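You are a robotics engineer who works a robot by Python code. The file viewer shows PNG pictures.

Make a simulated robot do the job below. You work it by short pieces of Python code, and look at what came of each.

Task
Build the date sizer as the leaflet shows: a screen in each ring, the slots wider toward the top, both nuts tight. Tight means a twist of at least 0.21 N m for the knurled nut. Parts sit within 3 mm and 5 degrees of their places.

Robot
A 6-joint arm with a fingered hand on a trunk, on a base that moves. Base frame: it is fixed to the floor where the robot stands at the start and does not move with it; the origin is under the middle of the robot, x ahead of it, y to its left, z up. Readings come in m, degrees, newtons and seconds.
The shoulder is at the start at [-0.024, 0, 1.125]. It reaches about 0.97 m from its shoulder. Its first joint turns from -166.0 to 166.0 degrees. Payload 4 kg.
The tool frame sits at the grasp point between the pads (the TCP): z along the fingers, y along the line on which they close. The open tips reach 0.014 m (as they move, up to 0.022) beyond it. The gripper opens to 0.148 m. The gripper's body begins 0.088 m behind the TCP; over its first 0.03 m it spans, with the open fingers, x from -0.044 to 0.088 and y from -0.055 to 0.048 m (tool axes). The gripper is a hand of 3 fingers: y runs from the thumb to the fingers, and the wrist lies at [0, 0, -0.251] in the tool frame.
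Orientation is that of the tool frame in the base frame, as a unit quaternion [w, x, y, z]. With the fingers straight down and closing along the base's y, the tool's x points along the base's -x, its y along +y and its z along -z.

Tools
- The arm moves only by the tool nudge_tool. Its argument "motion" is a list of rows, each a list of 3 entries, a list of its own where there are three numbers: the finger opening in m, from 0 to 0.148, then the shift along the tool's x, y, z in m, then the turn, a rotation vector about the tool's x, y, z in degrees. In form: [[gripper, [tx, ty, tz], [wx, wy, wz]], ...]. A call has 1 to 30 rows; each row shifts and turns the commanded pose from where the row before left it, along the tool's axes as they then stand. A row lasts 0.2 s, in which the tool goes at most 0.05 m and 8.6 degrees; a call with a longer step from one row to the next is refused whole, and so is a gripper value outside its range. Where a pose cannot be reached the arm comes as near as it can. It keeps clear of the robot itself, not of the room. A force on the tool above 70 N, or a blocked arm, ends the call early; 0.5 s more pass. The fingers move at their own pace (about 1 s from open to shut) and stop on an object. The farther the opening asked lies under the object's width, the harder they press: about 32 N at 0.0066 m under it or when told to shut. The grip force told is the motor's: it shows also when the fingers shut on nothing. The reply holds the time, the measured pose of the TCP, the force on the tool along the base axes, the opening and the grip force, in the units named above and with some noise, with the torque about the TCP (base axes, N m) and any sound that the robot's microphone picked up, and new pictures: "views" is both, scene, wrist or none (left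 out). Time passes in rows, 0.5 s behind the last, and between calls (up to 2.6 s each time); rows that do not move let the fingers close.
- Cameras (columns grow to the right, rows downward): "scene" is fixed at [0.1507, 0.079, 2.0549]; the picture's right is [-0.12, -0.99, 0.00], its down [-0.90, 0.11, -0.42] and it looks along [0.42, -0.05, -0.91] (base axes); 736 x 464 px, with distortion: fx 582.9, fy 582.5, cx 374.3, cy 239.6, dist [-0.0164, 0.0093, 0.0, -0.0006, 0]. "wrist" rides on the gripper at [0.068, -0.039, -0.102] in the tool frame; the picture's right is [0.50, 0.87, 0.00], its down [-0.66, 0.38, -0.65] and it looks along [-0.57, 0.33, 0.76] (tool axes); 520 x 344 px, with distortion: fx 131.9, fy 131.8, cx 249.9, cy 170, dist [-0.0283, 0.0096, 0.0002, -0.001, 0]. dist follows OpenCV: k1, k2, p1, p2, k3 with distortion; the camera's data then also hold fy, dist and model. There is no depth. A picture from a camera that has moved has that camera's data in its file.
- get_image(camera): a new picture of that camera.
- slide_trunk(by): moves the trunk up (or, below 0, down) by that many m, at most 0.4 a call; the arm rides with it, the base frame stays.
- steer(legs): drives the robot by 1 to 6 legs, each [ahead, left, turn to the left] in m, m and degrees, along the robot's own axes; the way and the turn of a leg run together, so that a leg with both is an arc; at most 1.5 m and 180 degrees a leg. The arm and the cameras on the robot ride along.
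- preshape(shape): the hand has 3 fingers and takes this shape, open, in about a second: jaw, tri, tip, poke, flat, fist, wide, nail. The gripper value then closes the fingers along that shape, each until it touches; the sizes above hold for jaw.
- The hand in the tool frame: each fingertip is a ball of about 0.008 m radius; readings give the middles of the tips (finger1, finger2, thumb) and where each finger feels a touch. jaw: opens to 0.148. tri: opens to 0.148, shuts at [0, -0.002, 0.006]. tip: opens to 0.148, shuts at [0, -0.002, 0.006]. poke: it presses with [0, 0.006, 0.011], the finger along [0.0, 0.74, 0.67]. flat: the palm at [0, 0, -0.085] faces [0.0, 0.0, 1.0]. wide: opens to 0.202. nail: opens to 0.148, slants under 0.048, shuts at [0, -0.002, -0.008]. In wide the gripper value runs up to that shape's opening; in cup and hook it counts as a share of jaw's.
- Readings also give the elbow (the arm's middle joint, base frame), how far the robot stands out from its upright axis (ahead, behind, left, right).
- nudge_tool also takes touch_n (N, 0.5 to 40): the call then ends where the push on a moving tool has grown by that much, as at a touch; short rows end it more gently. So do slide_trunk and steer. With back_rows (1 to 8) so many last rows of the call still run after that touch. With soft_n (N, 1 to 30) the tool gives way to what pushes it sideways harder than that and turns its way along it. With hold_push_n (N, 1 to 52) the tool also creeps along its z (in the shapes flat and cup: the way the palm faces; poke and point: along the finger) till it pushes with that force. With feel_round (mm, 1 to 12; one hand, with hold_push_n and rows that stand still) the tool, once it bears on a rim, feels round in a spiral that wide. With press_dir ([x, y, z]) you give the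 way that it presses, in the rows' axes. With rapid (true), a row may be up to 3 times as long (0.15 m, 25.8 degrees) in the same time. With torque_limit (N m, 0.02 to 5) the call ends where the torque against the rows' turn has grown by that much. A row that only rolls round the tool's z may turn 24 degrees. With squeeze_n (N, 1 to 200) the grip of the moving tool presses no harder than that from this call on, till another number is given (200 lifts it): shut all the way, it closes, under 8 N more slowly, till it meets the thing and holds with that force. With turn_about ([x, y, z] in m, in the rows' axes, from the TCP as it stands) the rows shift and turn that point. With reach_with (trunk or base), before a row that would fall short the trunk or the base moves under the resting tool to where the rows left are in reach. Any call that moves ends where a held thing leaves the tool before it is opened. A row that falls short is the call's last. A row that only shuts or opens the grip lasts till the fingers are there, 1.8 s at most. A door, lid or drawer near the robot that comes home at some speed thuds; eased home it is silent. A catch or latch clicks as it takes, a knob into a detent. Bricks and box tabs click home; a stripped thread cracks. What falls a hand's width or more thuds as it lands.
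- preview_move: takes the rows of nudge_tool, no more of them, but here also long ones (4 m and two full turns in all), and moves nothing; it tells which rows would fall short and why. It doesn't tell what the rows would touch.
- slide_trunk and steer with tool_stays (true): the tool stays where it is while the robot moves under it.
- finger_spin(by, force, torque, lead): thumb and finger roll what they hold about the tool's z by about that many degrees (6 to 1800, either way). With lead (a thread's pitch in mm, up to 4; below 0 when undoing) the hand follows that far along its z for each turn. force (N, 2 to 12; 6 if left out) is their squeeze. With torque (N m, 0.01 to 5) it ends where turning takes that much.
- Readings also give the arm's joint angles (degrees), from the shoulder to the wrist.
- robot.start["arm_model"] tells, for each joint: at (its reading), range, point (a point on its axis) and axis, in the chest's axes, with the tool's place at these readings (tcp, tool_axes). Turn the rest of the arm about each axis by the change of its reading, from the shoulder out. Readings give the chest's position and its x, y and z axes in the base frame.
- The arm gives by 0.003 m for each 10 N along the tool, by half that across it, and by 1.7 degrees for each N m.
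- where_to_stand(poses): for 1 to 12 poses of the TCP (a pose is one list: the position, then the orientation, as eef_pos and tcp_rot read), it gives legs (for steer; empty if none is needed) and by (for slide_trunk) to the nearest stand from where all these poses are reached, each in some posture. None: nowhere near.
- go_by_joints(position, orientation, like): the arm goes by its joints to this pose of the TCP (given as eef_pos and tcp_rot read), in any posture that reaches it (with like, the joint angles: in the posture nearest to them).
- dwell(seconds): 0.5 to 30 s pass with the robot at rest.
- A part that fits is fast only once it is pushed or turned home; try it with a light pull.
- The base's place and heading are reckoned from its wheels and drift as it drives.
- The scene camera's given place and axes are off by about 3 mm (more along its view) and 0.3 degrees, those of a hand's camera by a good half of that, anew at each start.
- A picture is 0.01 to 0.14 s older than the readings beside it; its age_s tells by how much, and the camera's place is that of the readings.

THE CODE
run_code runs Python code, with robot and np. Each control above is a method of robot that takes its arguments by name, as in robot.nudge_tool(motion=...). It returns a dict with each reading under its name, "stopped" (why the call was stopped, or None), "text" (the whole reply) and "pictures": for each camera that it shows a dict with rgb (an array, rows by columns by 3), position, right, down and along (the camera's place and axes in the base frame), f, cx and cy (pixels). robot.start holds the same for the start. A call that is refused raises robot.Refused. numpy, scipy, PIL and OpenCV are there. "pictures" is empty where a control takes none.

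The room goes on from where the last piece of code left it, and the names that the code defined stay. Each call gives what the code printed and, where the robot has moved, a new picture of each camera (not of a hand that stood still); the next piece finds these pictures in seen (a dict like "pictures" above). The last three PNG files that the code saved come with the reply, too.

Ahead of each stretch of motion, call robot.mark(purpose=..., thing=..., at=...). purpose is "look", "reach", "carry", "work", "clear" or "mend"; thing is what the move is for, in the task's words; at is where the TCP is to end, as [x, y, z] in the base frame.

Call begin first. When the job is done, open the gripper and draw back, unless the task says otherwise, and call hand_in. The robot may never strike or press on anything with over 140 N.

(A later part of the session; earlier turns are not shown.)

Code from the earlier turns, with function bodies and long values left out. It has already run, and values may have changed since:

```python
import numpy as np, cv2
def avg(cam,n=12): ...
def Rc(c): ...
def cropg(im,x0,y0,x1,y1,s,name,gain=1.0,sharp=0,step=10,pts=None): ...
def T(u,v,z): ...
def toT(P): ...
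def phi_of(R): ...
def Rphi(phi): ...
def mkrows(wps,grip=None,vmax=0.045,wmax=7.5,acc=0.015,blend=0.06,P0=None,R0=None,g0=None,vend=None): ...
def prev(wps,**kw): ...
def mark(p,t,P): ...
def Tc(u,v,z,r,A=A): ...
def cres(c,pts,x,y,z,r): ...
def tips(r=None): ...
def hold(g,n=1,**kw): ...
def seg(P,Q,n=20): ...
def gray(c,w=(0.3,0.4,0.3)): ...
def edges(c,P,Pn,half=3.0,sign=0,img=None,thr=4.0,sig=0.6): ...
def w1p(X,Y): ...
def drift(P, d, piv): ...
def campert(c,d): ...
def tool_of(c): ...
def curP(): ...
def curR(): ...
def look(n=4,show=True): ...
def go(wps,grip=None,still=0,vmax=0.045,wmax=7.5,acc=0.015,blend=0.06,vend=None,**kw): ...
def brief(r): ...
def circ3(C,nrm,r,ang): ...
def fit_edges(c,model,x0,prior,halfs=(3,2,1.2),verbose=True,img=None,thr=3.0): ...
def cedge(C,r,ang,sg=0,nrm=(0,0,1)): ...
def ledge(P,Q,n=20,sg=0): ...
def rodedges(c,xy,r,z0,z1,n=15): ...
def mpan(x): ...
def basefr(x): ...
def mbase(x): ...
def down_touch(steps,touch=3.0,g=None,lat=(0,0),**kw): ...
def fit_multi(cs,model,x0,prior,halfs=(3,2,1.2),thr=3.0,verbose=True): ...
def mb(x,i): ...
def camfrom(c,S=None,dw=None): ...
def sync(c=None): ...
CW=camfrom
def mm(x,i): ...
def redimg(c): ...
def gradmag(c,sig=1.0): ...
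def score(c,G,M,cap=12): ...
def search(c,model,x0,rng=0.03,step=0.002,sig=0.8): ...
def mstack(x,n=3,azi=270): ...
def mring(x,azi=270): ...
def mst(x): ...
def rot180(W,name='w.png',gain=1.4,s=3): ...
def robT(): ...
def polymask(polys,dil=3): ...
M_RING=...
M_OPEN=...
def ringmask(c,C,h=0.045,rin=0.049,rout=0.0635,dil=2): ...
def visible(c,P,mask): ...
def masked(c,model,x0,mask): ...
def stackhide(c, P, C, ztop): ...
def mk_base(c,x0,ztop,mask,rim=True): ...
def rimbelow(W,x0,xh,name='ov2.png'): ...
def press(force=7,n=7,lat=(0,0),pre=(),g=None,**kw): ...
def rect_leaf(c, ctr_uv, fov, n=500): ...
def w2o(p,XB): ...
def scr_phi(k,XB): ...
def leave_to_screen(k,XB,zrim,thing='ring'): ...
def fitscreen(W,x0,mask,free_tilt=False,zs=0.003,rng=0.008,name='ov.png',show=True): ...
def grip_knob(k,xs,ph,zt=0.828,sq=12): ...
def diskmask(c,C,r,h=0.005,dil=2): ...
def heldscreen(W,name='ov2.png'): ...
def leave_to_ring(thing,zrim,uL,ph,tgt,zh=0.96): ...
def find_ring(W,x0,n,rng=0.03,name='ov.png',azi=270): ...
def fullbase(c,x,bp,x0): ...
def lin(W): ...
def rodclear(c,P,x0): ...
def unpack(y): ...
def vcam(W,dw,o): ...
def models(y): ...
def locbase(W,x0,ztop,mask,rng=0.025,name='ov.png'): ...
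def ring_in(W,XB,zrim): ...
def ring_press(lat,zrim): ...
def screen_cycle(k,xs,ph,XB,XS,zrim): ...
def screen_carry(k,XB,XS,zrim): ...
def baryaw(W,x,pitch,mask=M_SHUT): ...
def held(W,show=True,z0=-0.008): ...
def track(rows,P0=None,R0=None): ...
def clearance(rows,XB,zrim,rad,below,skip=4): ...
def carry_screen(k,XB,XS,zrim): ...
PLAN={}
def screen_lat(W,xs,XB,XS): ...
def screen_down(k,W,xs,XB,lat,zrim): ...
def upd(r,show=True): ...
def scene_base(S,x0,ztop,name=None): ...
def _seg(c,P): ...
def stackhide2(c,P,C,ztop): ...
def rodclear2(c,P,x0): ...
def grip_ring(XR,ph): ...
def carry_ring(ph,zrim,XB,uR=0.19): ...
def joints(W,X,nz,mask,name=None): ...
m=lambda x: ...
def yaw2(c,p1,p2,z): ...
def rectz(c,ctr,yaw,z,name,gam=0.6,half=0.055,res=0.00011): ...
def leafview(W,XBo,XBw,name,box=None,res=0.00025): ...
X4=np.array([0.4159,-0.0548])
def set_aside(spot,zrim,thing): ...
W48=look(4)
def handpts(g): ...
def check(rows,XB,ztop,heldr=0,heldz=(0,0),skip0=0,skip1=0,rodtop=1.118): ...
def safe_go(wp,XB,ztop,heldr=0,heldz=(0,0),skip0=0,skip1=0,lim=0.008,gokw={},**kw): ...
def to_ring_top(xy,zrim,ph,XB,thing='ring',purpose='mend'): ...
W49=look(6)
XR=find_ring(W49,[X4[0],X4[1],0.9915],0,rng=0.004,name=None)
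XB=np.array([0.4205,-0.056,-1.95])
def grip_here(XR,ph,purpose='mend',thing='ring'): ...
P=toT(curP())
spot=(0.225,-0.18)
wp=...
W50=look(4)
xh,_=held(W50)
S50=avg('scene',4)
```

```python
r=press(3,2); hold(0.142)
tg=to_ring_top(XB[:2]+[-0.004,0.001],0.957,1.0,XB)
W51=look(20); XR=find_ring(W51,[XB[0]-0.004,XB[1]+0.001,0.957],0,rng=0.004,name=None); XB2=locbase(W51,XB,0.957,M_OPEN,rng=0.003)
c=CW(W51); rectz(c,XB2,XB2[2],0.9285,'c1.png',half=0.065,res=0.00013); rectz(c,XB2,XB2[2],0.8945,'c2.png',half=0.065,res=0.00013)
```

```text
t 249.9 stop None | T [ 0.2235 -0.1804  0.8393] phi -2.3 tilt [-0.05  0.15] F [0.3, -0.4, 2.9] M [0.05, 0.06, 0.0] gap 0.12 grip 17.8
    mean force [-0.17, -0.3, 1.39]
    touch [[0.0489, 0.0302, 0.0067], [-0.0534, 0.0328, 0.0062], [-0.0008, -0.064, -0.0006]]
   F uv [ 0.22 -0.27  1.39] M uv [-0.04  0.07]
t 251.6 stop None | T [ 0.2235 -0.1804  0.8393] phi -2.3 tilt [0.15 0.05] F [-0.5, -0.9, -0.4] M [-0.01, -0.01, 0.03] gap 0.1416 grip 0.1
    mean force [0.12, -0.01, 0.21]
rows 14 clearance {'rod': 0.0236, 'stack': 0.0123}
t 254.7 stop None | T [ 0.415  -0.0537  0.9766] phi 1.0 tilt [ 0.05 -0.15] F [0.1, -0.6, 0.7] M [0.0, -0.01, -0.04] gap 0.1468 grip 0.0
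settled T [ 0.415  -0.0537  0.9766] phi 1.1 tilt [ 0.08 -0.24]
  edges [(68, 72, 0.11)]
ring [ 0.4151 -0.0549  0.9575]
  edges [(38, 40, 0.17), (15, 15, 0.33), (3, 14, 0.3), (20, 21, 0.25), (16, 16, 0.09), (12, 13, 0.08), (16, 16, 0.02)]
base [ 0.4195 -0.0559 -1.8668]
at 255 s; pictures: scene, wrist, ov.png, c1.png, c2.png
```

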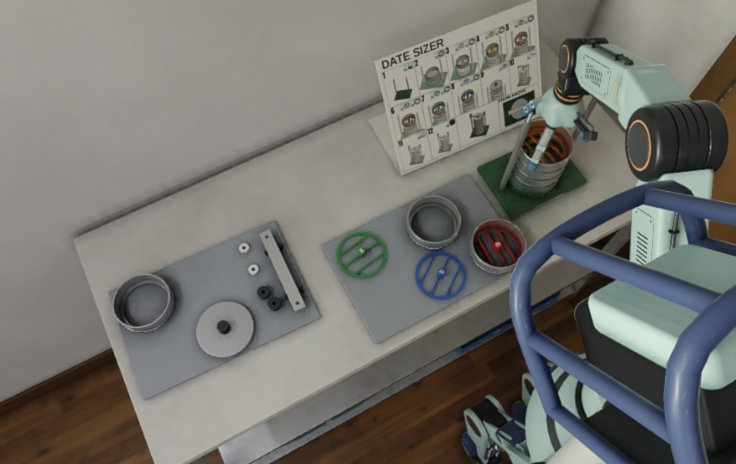

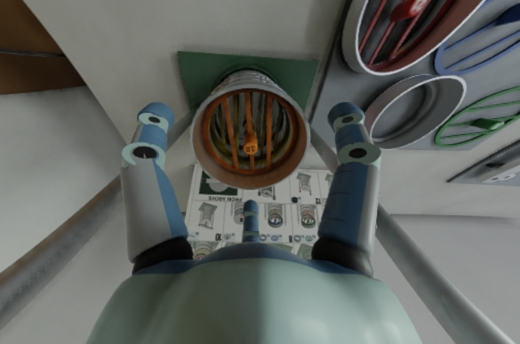

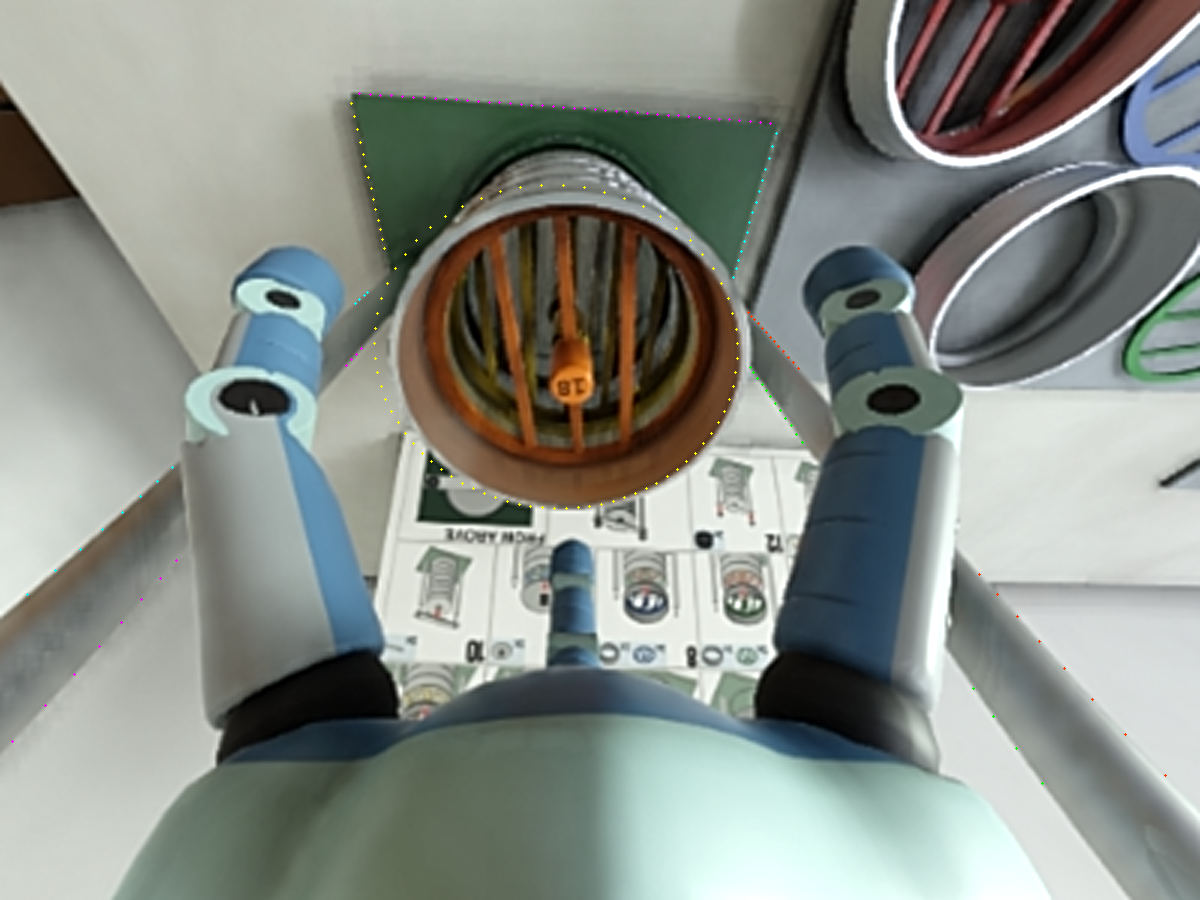

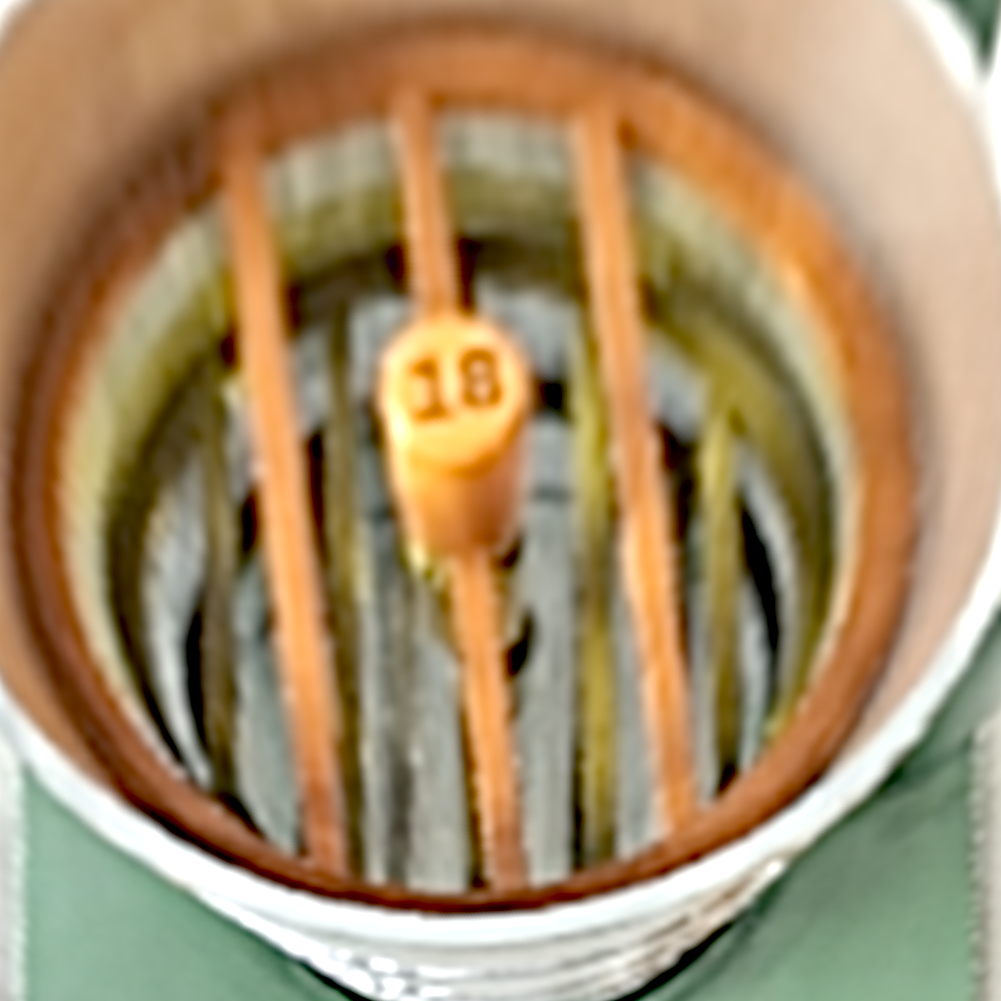

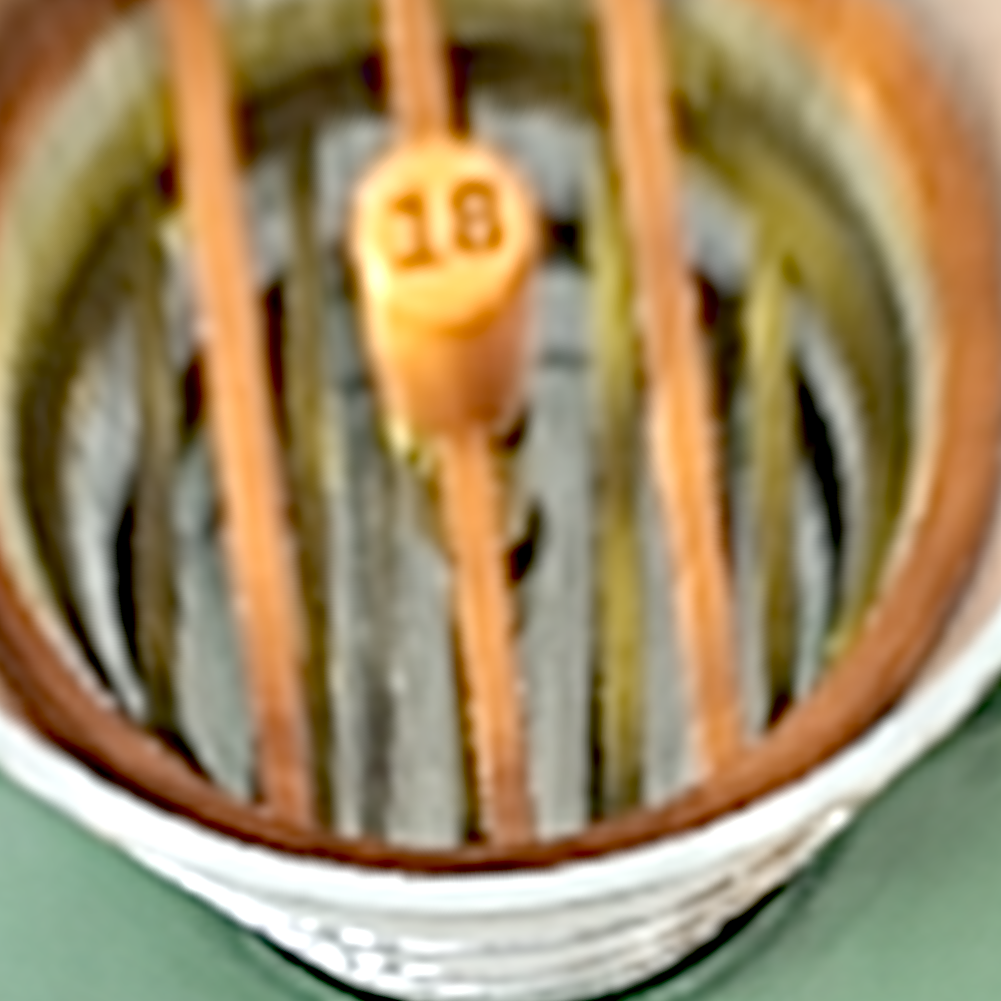

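```python
XB=np.array([0.4198,-0.056,-1.9])
grip_here(XR,1.0)
Wa=look(4); xa,_=held(Wa)
sync(); R=curR(); mark('mend','ring',T(XB[0],XB[1],0.949))
du=(XB[0]+0.0035)-xa[0]; dv=(XB[1]-0.0003)-xa[1]; print('drag',du,dv)
P0=curP(); P=toT(P0); ph=phi_of(R)
r=go([(T(P[0]+0.001,P[1],P[2]),ph-6.8),(T(P[0]+du,P[1]+dv,P[2]),ph-6.8)],grip=0.10,vmax=0.003,wmax=2.0,acc=0.002,blend=0.0005,still=2)
Wb=look(8); xb_,_=held(Wb); XB2=locbase(Wb,XB,0.957,M_RING|ringmask(CW(Wb),T(*xb_[:3])),rng=0.002,name=None)
c=CW(Wb); rectz(c,XB2,XB2[2],0.9285,'c1.png',half=0.065,res=0.00013); rectz(c,XB2,XB2[2],0.8945,'c2.png',half=0.065,res=0.00013)
```

```text
t 256.0 stop None | T [ 0.4143 -0.0536  0.9497] phi 1.0 tilt [ 0.1  -0.05] F [0.3, 0.1, -0.3] M [0.01, 0.0, -0.02] gap 0.1468 grip 0.1
   err [0.0003 0.0002 0.0002]
t 257.3 stop None | T [ 0.4144 -0.0537  0.9496] phi 0.8 tilt [-0.31  0.15] F [0.3, -1.1, 0.3] M [0.03, 0.05, 0.02] gap 0.1202 grip 18.0
    mean force [0.36, -0.38, 0.28]
    touch [[0.0521, 0.029, 0.0078], [-0.054, 0.0313, 0.0064], [0.0009, -0.0641, 0.0001]]
[-0.0016 -0.0021  0.0666]
settled T [ 0.4144 -0.0537  0.9496] phi 1.0 tilt [-0.3   0.06]
held ring [ 0.4161 -0.0547  0.9578  0.0014  0.0016] tips [ 0.417  -0.0533  0.9576] rel TCP [ 0.0017 -0.001   0.0082]
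drag 0.0072135247095673205 -0.0016327935036413305
t 259.6 stop None | T [ 0.4213 -0.0553  0.9511] phi -5.8 tilt [0.16 0.05] F [0.0, 2.0, 4.3] M [0.05, -0.01, 0.04] gap 0.108 grip 18.5
    mean force [0.91, 2.15, 2.67]
    touch [[0.0509, 0.032, 0.006], [-0.0509, 0.0318, 0.0059], [-0.0005, -0.0659, 0.0016]]
settled T [ 0.4213 -0.0553  0.9511] phi -5.7 tilt [0.14 0.03]
held ring [ 0.4227 -0.0578  0.9582  0.0031  0.0088] tips [ 0.4241 -0.0569  0.9591] rel TCP [ 0.0014 -0.0025  0.0071]
  edges [(40, 40, 0.11), (14, 15, 0.1), (2, 11, 0.45), (10, 11, 0.15), (9, 9, 0.03), (7, 7, 0.11), (10, 10, 0.05)]
base [ 0.4196 -0.0554 -1.8844]
at 260 s; pictures: scene, wrist, c1.png, c2.png
```

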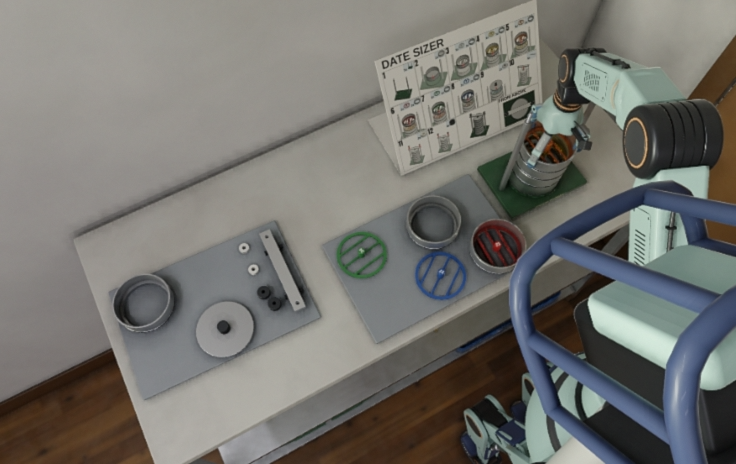

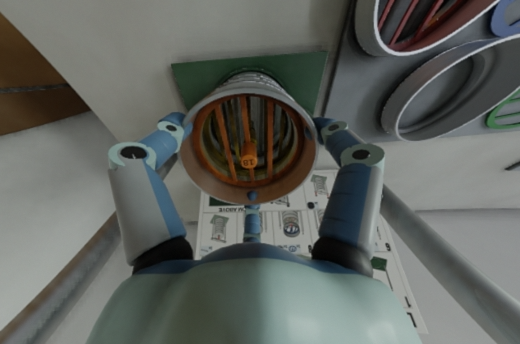

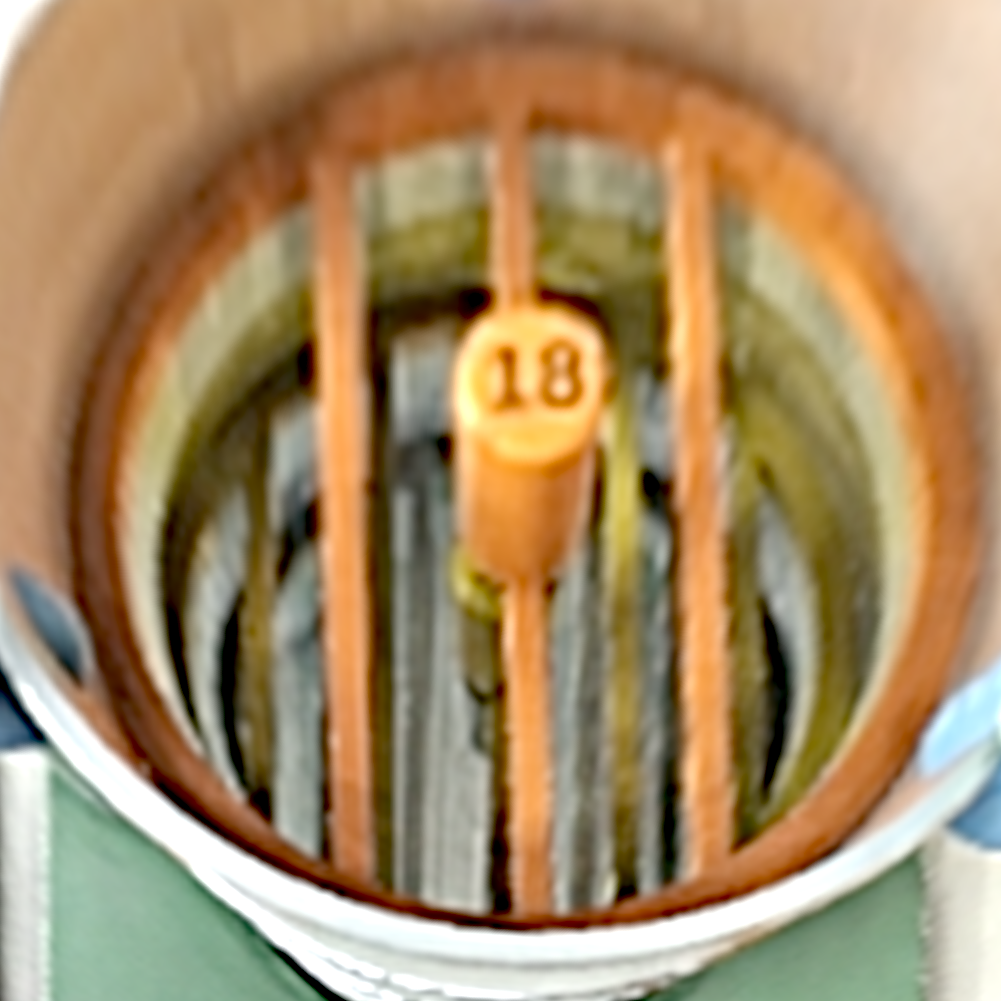

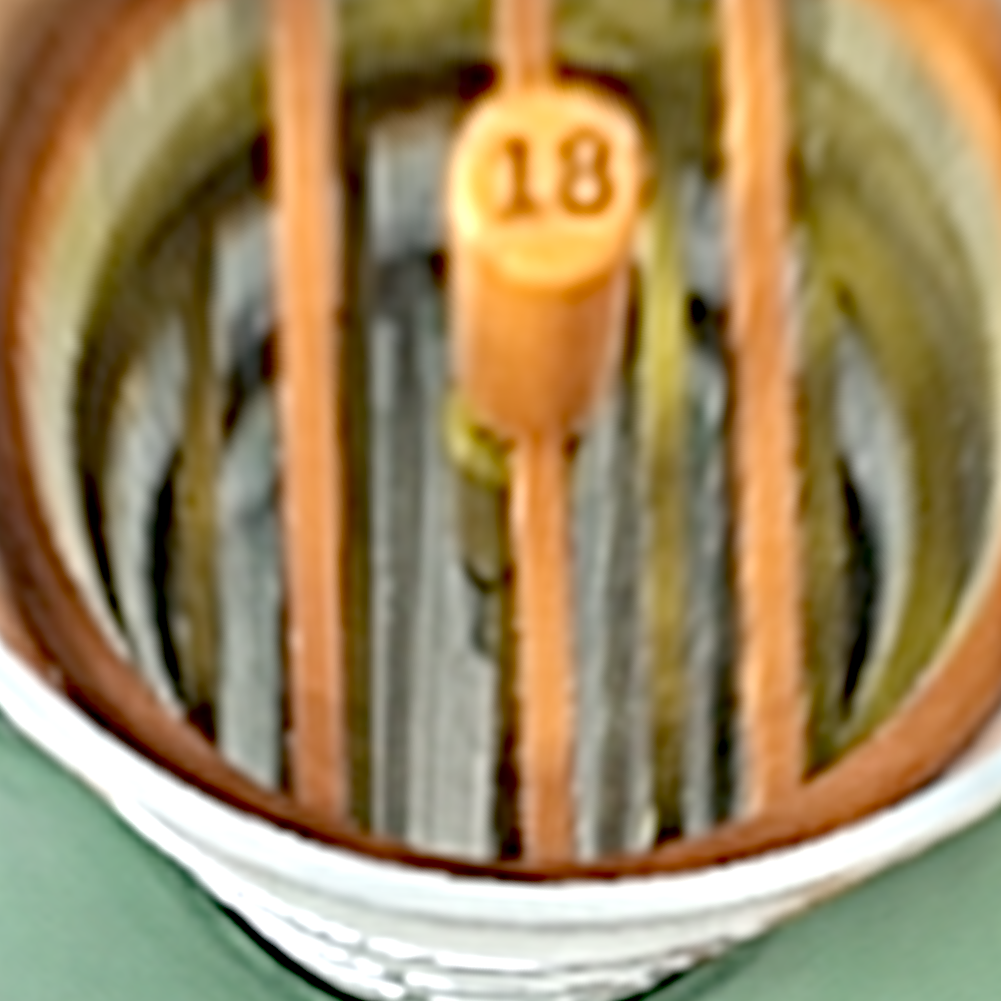

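```python
sync(); P=toT(curP()); ph=phi_of(curR())
r=go([(T(P[0]-0.003,P[1]+0.002,P[2]),ph-0.8)],grip=0.10,vmax=0.002,acc=0.002,still=1)
mark('mend','ring',T(P[0]-0.003,P[1]+0.002,0.99)); hold(0.142)
Wc=look(8); XR=find_ring(Wc,[XB[0],XB[1],0.9575],0,rng=0.004,name=None); XB2=locbase(Wc,XB,0.957,M_OPEN,rng=0.002)
c=CW(Wc); rectz(c,XB2,XB2[2],0.9285,'c1.png',half=0.065,res=0.00016); rectz(c,XB2,XB2[2],0.8945,'c2.png',half=0.065,res=0.00016)
```

```text
t 260.4 stop None | T [ 0.42   -0.0543  0.9501] phi -6.5 tilt [-0.04  0.16] F [-1.7, -1.1, 4.3] M [0.01, 0.06, 0.05] gap 0.1065 grip 17.9
    touch [[0.0501, 0.0305, 0.0063], [-0.05, 0.0324, 0.0055], [-0.0005, -0.0663, 0.0008]]
t 262.4 stop None | T [ 0.42   -0.0543  0.9502] phi -6.5 tilt [-0.04  0.16] F [0.0, 0.9, -0.7] M [0.01, 0.0, 0.01] gap 0.1418 grip 0.1
    mean force [0.05, 0.22, 0.22]
settled T [ 0.42   -0.0543  0.9502] phi -6.5 tilt [-0.06  0.11]
  edges [(63, 66, 0.1)]
ring [ 0.4222 -0.0578  0.9576]
  edges [(36, 40, 0.2), (14, 15, 0.1), (4, 12, 0.26), (11, 15, 0.21), (11, 11, 0.01), (7, 9, 0.09), (11, 11, 0.09)]
base [ 0.4197 -0.0562 -1.7802]
at 262 s; pictures: scene, wrist, ov.png, c1.png, c2.png
```

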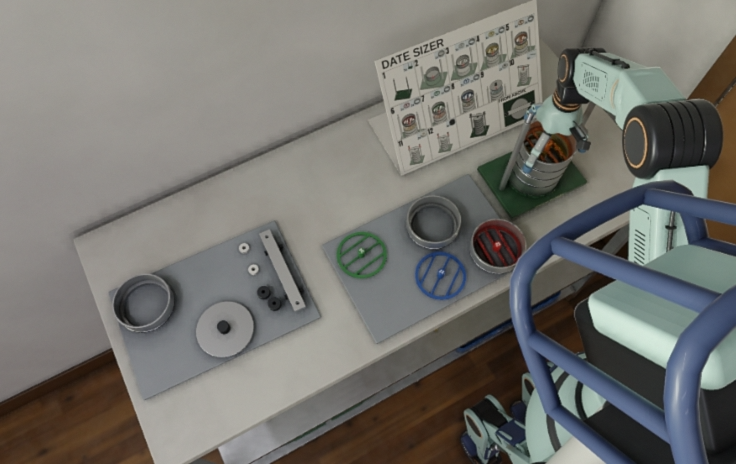

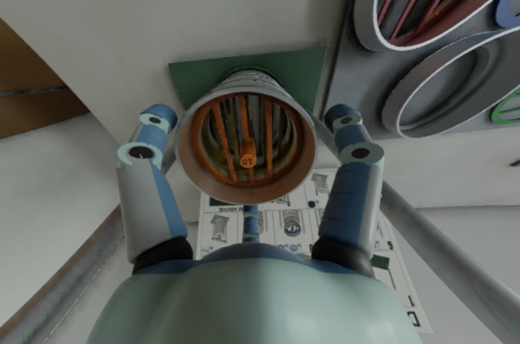

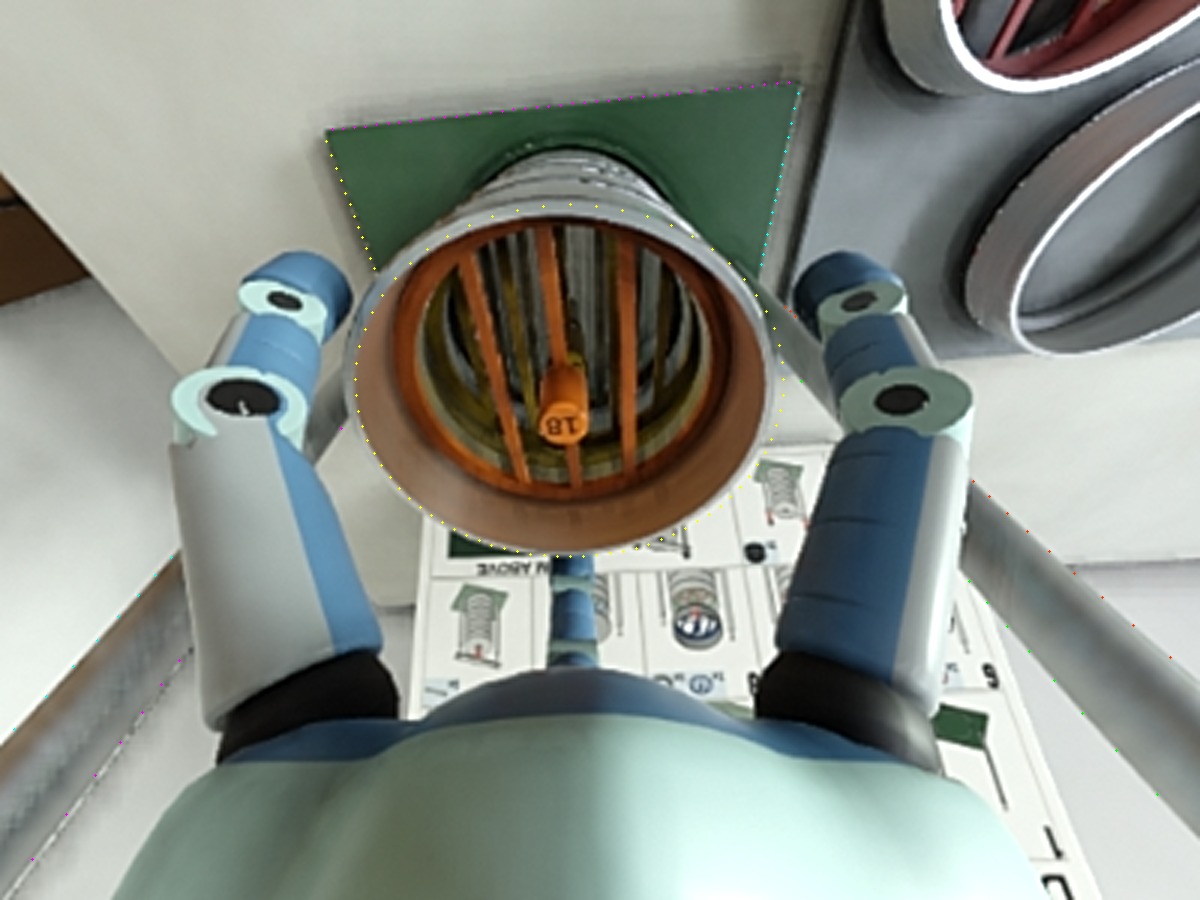

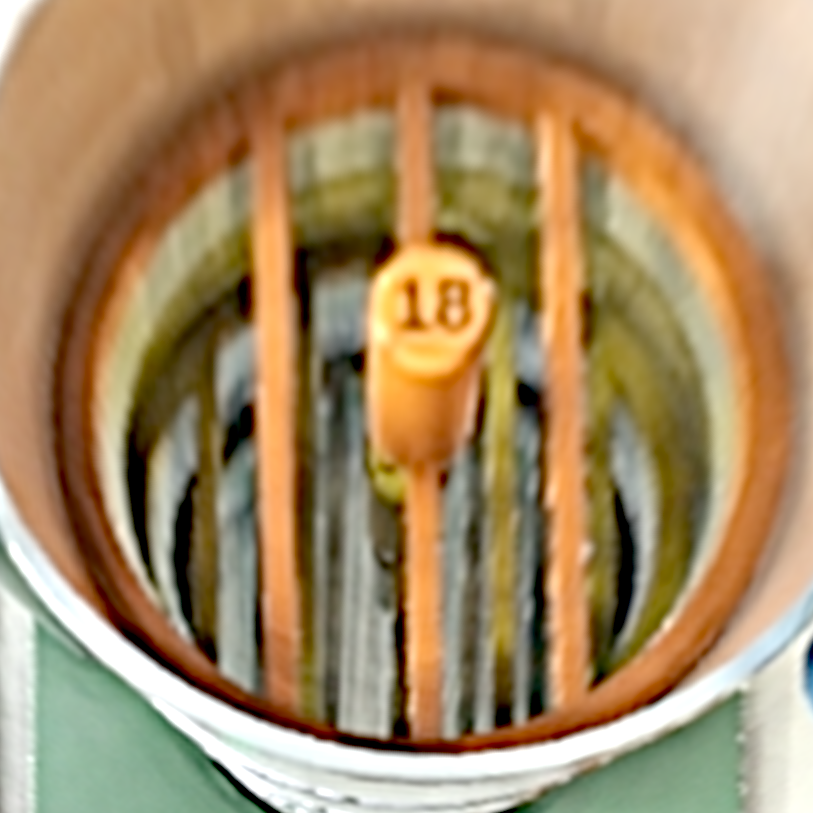

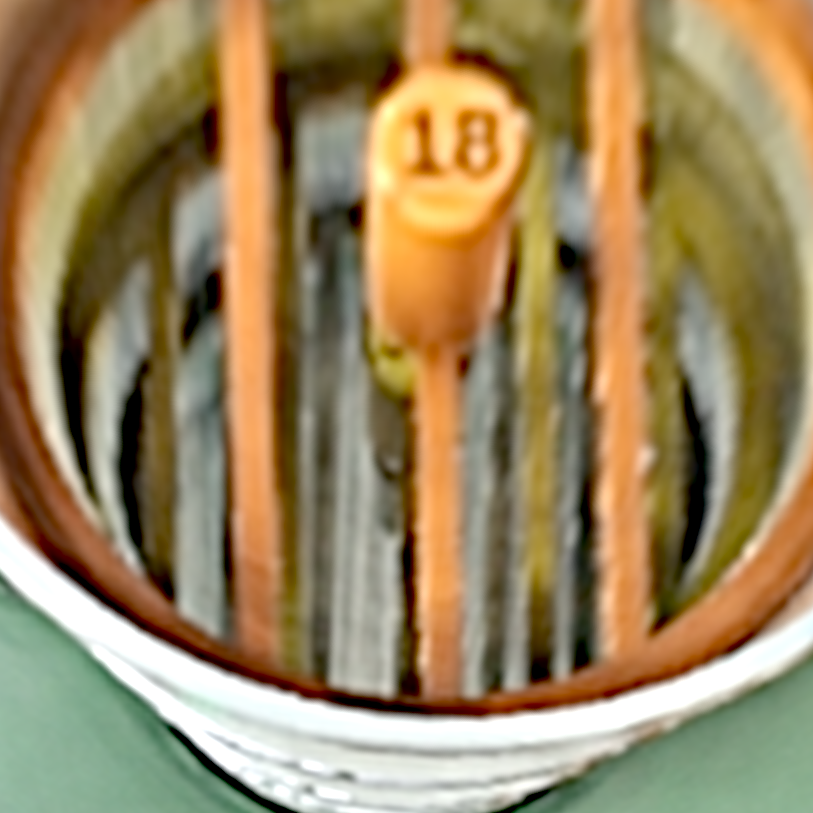

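```python
mark('mend','ring',T(XB[0]-0.002,XB[1]+0.002,0.951))
hold(0.10,squeeze_n=16)
sync(); P=toT(curP())
r=go([(T(P[0]-0.0025,P[1]+0.0016,P[2]+0.0008),None)],grip=0.10,vmax=0.002,acc=0.002,still=1)
Wd=look(6); xd,_=held(Wd); XB2=locbase(Wd,XB,0.957,M_RING|ringmask(CW(Wd),T(*xd[:3])),rng=0.002,name=None); print('offset mm',((xd[:2]-XB2[:2])*1000).round(1))
```

```text
t 263.6 stop None | T [ 0.4201 -0.0543  0.9505] phi -6.5 tilt [0.01 0.26] F [0.1, -0.7, 0.3] M [0.0, -0.02, 0.0] gap 0.1187 grip 16.4
    mean force [-0.15, -0.09, 0.25]
    touch [[0.0519, 0.0291, 0.007], [-0.0527, 0.0303, 0.0066], [0.0, -0.0655, 0.0002]]
t 264.2 stop None | T [ 0.4175 -0.0529  0.9497] phi -6.5 tilt [0.01 0.26] F [-0.9, -0.6, -0.1] M [-0.04, -0.01, 0.0] gap 0.1186 grip 15.8
    touch [[0.0518, 0.0288, 0.0069], [-0.0528, 0.0301, 0.0071], [0.0001, -0.0646, 0.0003]]
settled T [ 0.4175 -0.0529  0.9497] phi -6.5 tilt [0.01 0.23]
held ring [ 0.4195 -0.0555  0.9569  0.      0.0031] tips [ 0.421  -0.0546  0.9577] rel TCP [ 0.002  -0.0027  0.0072]
  edges [(38, 40, 0.12), (13, 15, 0.75), (4, 11, 0.21), (10, 11, 0.19), (9, 9, 0.09), (8, 8, 0.07), (10, 10, 0.16)]
base [ 0.42   -0.0565 -1.9842]
offset mm [-0.5  0.9]
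at 264 s; pictures: scene, wrist
```

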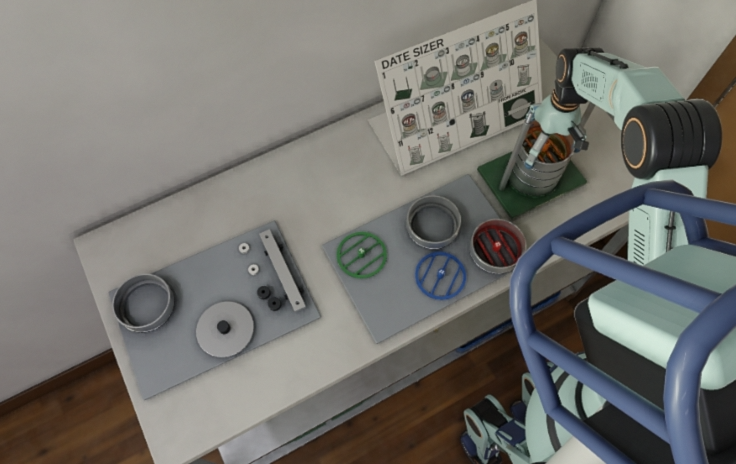

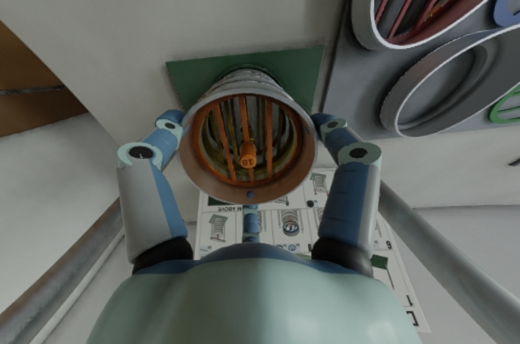

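```python
def from_top_to_mat(xy,zrim,ph,XB,thing='ring',purpose='mend',zend=0.872):
    sync(); P=toT(curP()); zc=zrim+0.034; vf=P[1]-0.135; tg=toT(T(xy[0],xy[1],0.839)-Rphi(ph).apply([0.0005,-0.0015,0]))
    mark(purpose,thing,T(*tg))
    wp=[(T(P[0],P[1],zc),None,0.148),(T(P[0],vf,zc),None),(T(0.33,vf-0.005,zc-0.005),ph),(T(tg[0],tg[1],0.915),ph),(T(tg[0],tg[1],zend),ph)]
    if xy[1]>-0.1: wp.insert(3,(T(0.25,vf+0.01,0.5*(zc+0.915)),ph))
    safe_go(wp,XB,zrim,grip=0.142,blend=0.03,acc=0.012,vend=0.004,lim=0.005,skip0=0)
mark('clear','ring',T(XB[0],XB[1],0.99)); hold(0.142)
from_top_to_mat((0.2266,-0.180),0.957,-5.0,XB)
W52=look(6); XR=find_ring(W52,[0.2266,-0.180,0.847],0,rng=0.005)
c=CW(W52); print('red yaw',baryaw(W52,[XR[0],XR[1],0.8185],0.026,M_OPEN)); rectz(c,XR,0,0.8185,'c1.png',half=0.065,res=0.00016)
```

```text
t 265.4 stop None | T [ 0.4174 -0.0527  0.9496] phi -6.5 tilt [-0.04  0.16] F [0.1, 0.8, -0.2] M [0.02, 0.01, -0.03] gap 0.1414 grip 0.0
    mean force [-0.19, -0.22, 0.16]
rows 14 clearance {'rod': 0.0161, 'stack': 0.004}
Traceback (most recent call last):
  File "code85", line 9, in <module>
    from_top_to_mat((0.2266,-0.180),0.957,-5.0,XB)
    ~~~~~~~~~~~~~~~^^^^^^^^^^^^^^^^^^^^^^^^^^^^^^^
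  File "code85", line 7, in from_top_to_mat
    safe_go(wp,XB,zrim,grip=0.142,blend=0.03,acc=0.012,vend=0.004,lim=0.005,skip0=0)
    ~~~~~~~^^^^^^^^^^^^^^^^^^^^^^^^^^^^^^^^^^^^^^^^^^^^^^^^^^^^^^^^^^^^^^^^^^^^^^^^^
  File "code79", line 24, in safe_go
    sync(); rows=mkrows(wp,**kw); cl=check(rows,XB,ztop,heldr,heldz,skip0,skip1); print('rows',len(rows),'clearance',cl); assert min(cl.values())>lim
                                                                                                                                 ^^^^^^^^^^^^^^^^^^^^
AssertionError
at 265 s; pictures: scene, wrist
```

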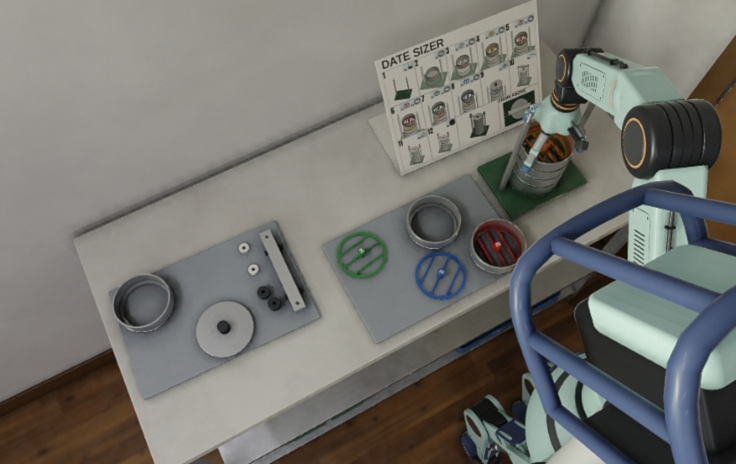

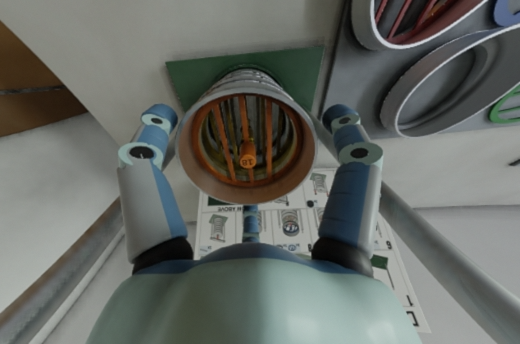

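```python
def from_top_to_mat(xy,zrim,ph,XB,thing='ring',purpose='mend',zend=0.872):
    sync(); P=toT(curP()); zc=zrim+0.044; vf=P[1]-0.135; tg=toT(T(xy[0],xy[1],0.839)-Rphi(ph).apply([0.0005,-0.0015,0]))
    mark(purpose,thing,T(*tg))
    wp=[(T(P[0],P[1],zc),None,0.148),(T(P[0],vf,zc),None),(T(0.33,vf-0.005,zc-0.01),ph),(T(tg[0],tg[1],0.915),ph),(T(tg[0],tg[1],zend),ph)]
    if xy[1]>-0.1: wp.insert(3,(T(0.25,vf+0.01,0.5*(zc+0.915)),ph))
    safe_go(wp,XB,zrim,grip=0.144,blend=0.025,acc=0.01,vend=0.004,lim=0.005,skip0=1)
from_top_to_mat((0.2266,-0.180),0.957,-5.0,XB)
W52=look(6); XR=find_ring(W52,[0.2266,-0.180,0.847],0,rng=0.005)
c=CW(W52); print('red yaw',baryaw(W52,[XR[0],XR[1],0.8185],0.026,M_OPEN)); _=rectz(c,XR,0,0.8185,'c1.png',half=0.065,res=0.00016)
```

```text
rows 15 clearance {'rod': 0.0161, 'stack': 0.0057}
t 268.7 stop None | T [ 0.2251 -0.1778  0.8744] phi -5.1 tilt [ 0.05 -0.16] F [-1.2, -0.5, 0.3] M [-0.01, 0.0, 0.0] gap 0.1477 grip 0.2
settled T [ 0.2251 -0.1778  0.8744] phi -5.2 tilt [ 0.13 -0.22]
  edges [(72, 72, 0.1)]
ring [ 0.2272 -0.1793  0.8469]
red yaw -5.0
at 269 s; pictures: scene, wrist, ov.png, c1.png
```

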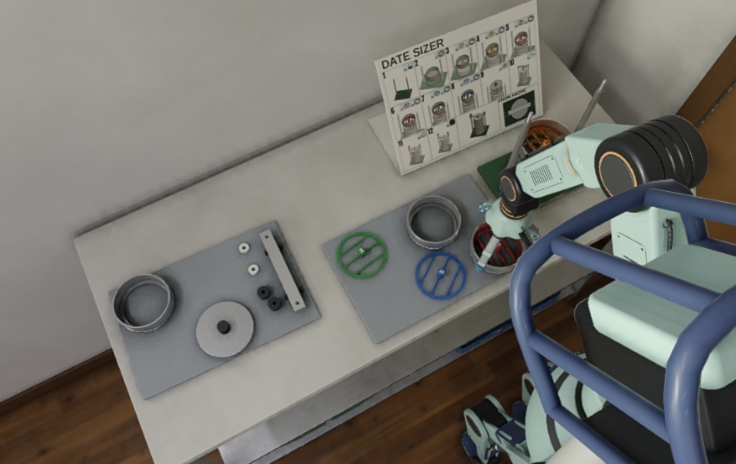

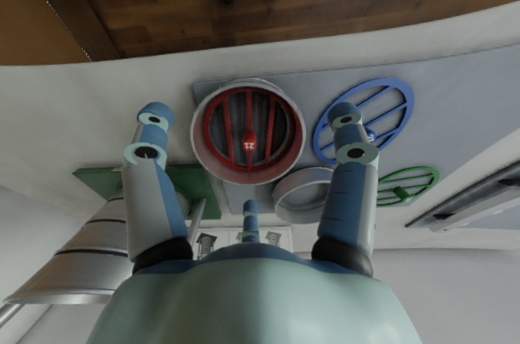

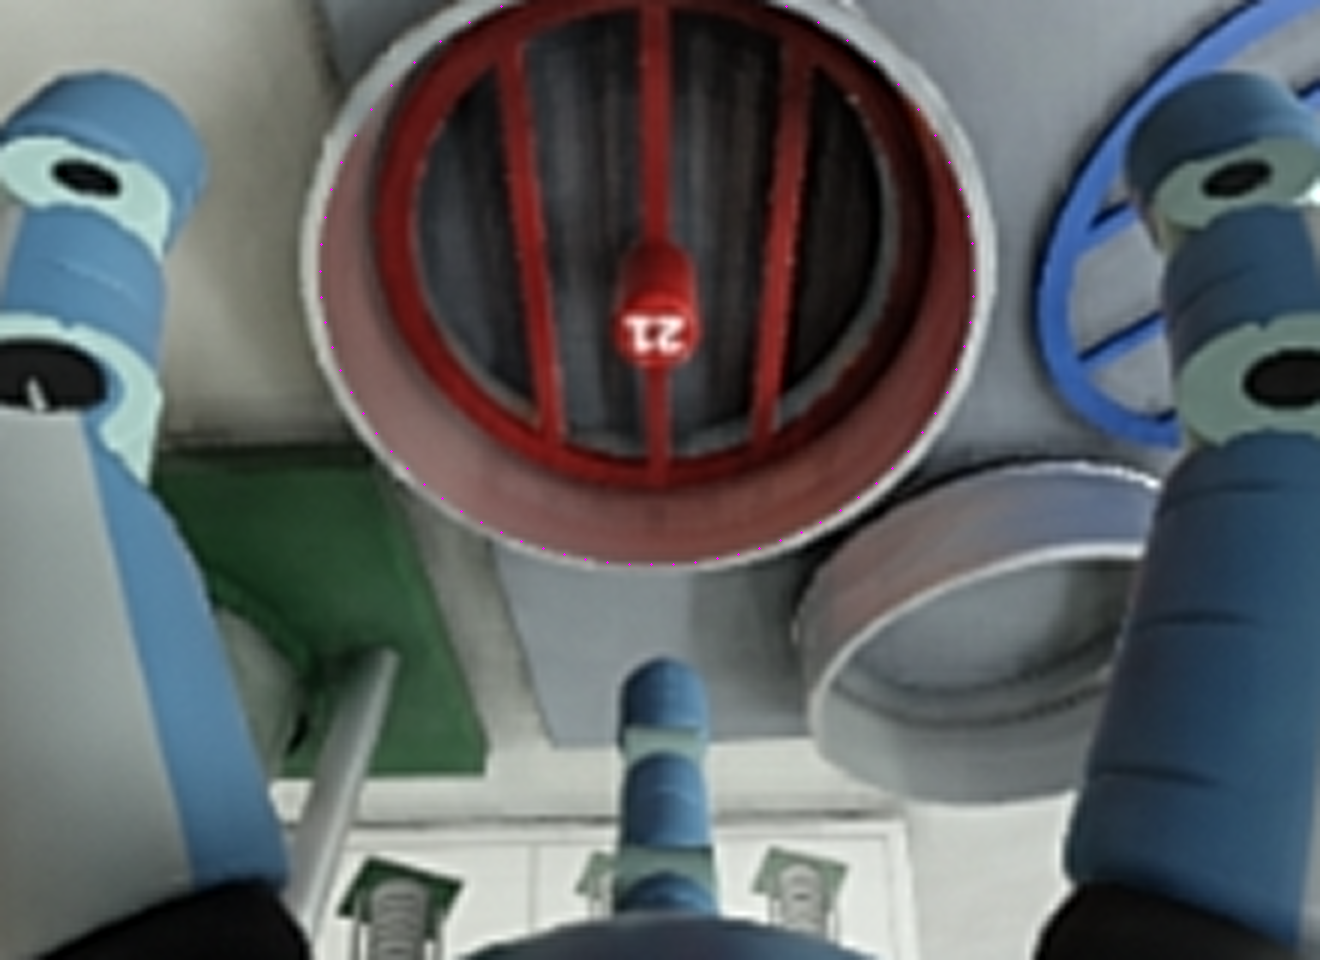

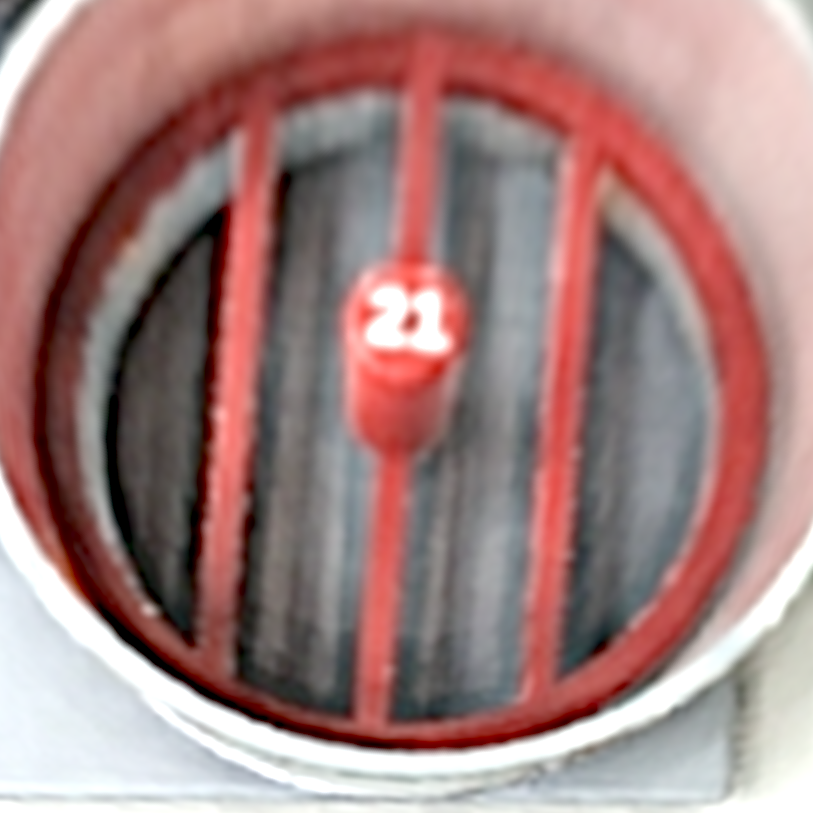

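```python
def mat_to_stack(goal,zrim,XB,thing='ring',purpose='mend'):
    W=look(3,False); xh,_=held(W,False); sync(); P=toT(curP()); ph0=phi_of(curR()); ph=XB[2]
    rel=xh[:2]-P[:2]; a_=np.radians(ph-ph0); rel=np.array([[np.cos(a_),-np.sin(a_)],[np.sin(a_),np.cos(a_)]])@rel
    tg=np.array(goal)-rel; PLAN['tg']=tg; zc=zrim+0.068; vf=goal[1]-0.125
    mark(purpose,thing,T(tg[0],tg[1],zrim+0.026))
    wp=[(T(P[0],P[1],0.895),None),(T(0.315,vf-0.01,zc-0.012),ph),(T(tg[0],vf,zc),ph),(T(tg[0],tg[1],zc),ph),(T(tg[0],tg[1],zrim+0.047),ph)]
    if P[1]>-0.1: wp.insert(1,(T(0.22,vf+0.02,0.5*(zc+0.9)),ph))
    safe_go(wp,XB,zrim,heldr=0.0625,heldz=(-0.008,0.036),skip1=2,grip=0.10,blend=0.035,acc=0.011,vend=0.003,vmax=0.04,lim=0.008)
    W=look(6); xh,_=held(W); X=locbase(W,XB,zrim,M_RING|ringmask(CW(W),T(*xh[:3])),rng=0.003)
    rel=xh[:2]-toT(W['P'])[:2]; settled=0.5*tg+0.5*toT(W['P'])[:2]; g=np.array(goal)+0.5*(X[:2]-XB[:2]); lat=g-(settled+rel); print('lat',lat.round(4))
    return W,xh,lat
XB=np.array([0.4199,-0.0562,-1.9])
grip_here(XR,-5.0)
W53,xh,lat=mat_to_stack(XB[:2]+[0.0002,0.0003],0.957,XB)
```

```text
t 270.0 stop None | T [ 0.2253 -0.1781  0.8362] phi -5.1 tilt [ 0.05 -0.16] F [-0.6, -0.4, -0.1] M [-0.01, -0.01, 0.01] gap 0.1477 grip 0.1
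   err [-0.001  -0.     -0.0027]
t 271.3 stop None | T [ 0.2254 -0.1781  0.8366] phi -5.1 tilt [-0.05 -0.1 ] F [0.2, -0.4, 0.9] M [0.03, -0.03, 0.03] gap 0.1211 grip 18.1
    mean force [0.16, -0.05, 0.04]
    touch [[0.0509, 0.0298, 0.0068], [-0.0536, 0.0308, 0.0051], [-0.0006, -0.0639, 0.0009]]
[-0.0016 -0.0028  0.067 ]
rows 15 clearance {'rod': 0.0186, 'stack': 0.0268}
t 274.6 stop None | T [ 0.4186 -0.0557  1.0016] phi -1.8 tilt [0. 0.] F [0.4, 0.2, -1.7] M [0.02, -0.02, -0.01] gap 0.1204 grip 18.5
    touch [[0.0514, 0.0303, 0.0071], [-0.0533, 0.0316, 0.0059], [0.0003, -0.065, 0.0007]]
settled T [ 0.4186 -0.0557  1.0016] phi -1.9 tilt [-0.04 -0.12]
held ring [ 4.204e-01 -5.640e-02  1.011e+00 -9.000e-04  1.600e-03] tips [ 0.4217 -0.0554  1.0096] rel TCP [ 0.0018 -0.0007  0.0094]
  edges [(40, 40, 0.09), (14, 14, 0.1), (13, 13, 0.9), (1, 3, 0.77), (0, 5, None)]
base [ 0.4217 -0.056  -2.1136]
lat [0.0009 0.0002]
at 275 s; pictures: scene, wrist, ov.png
```

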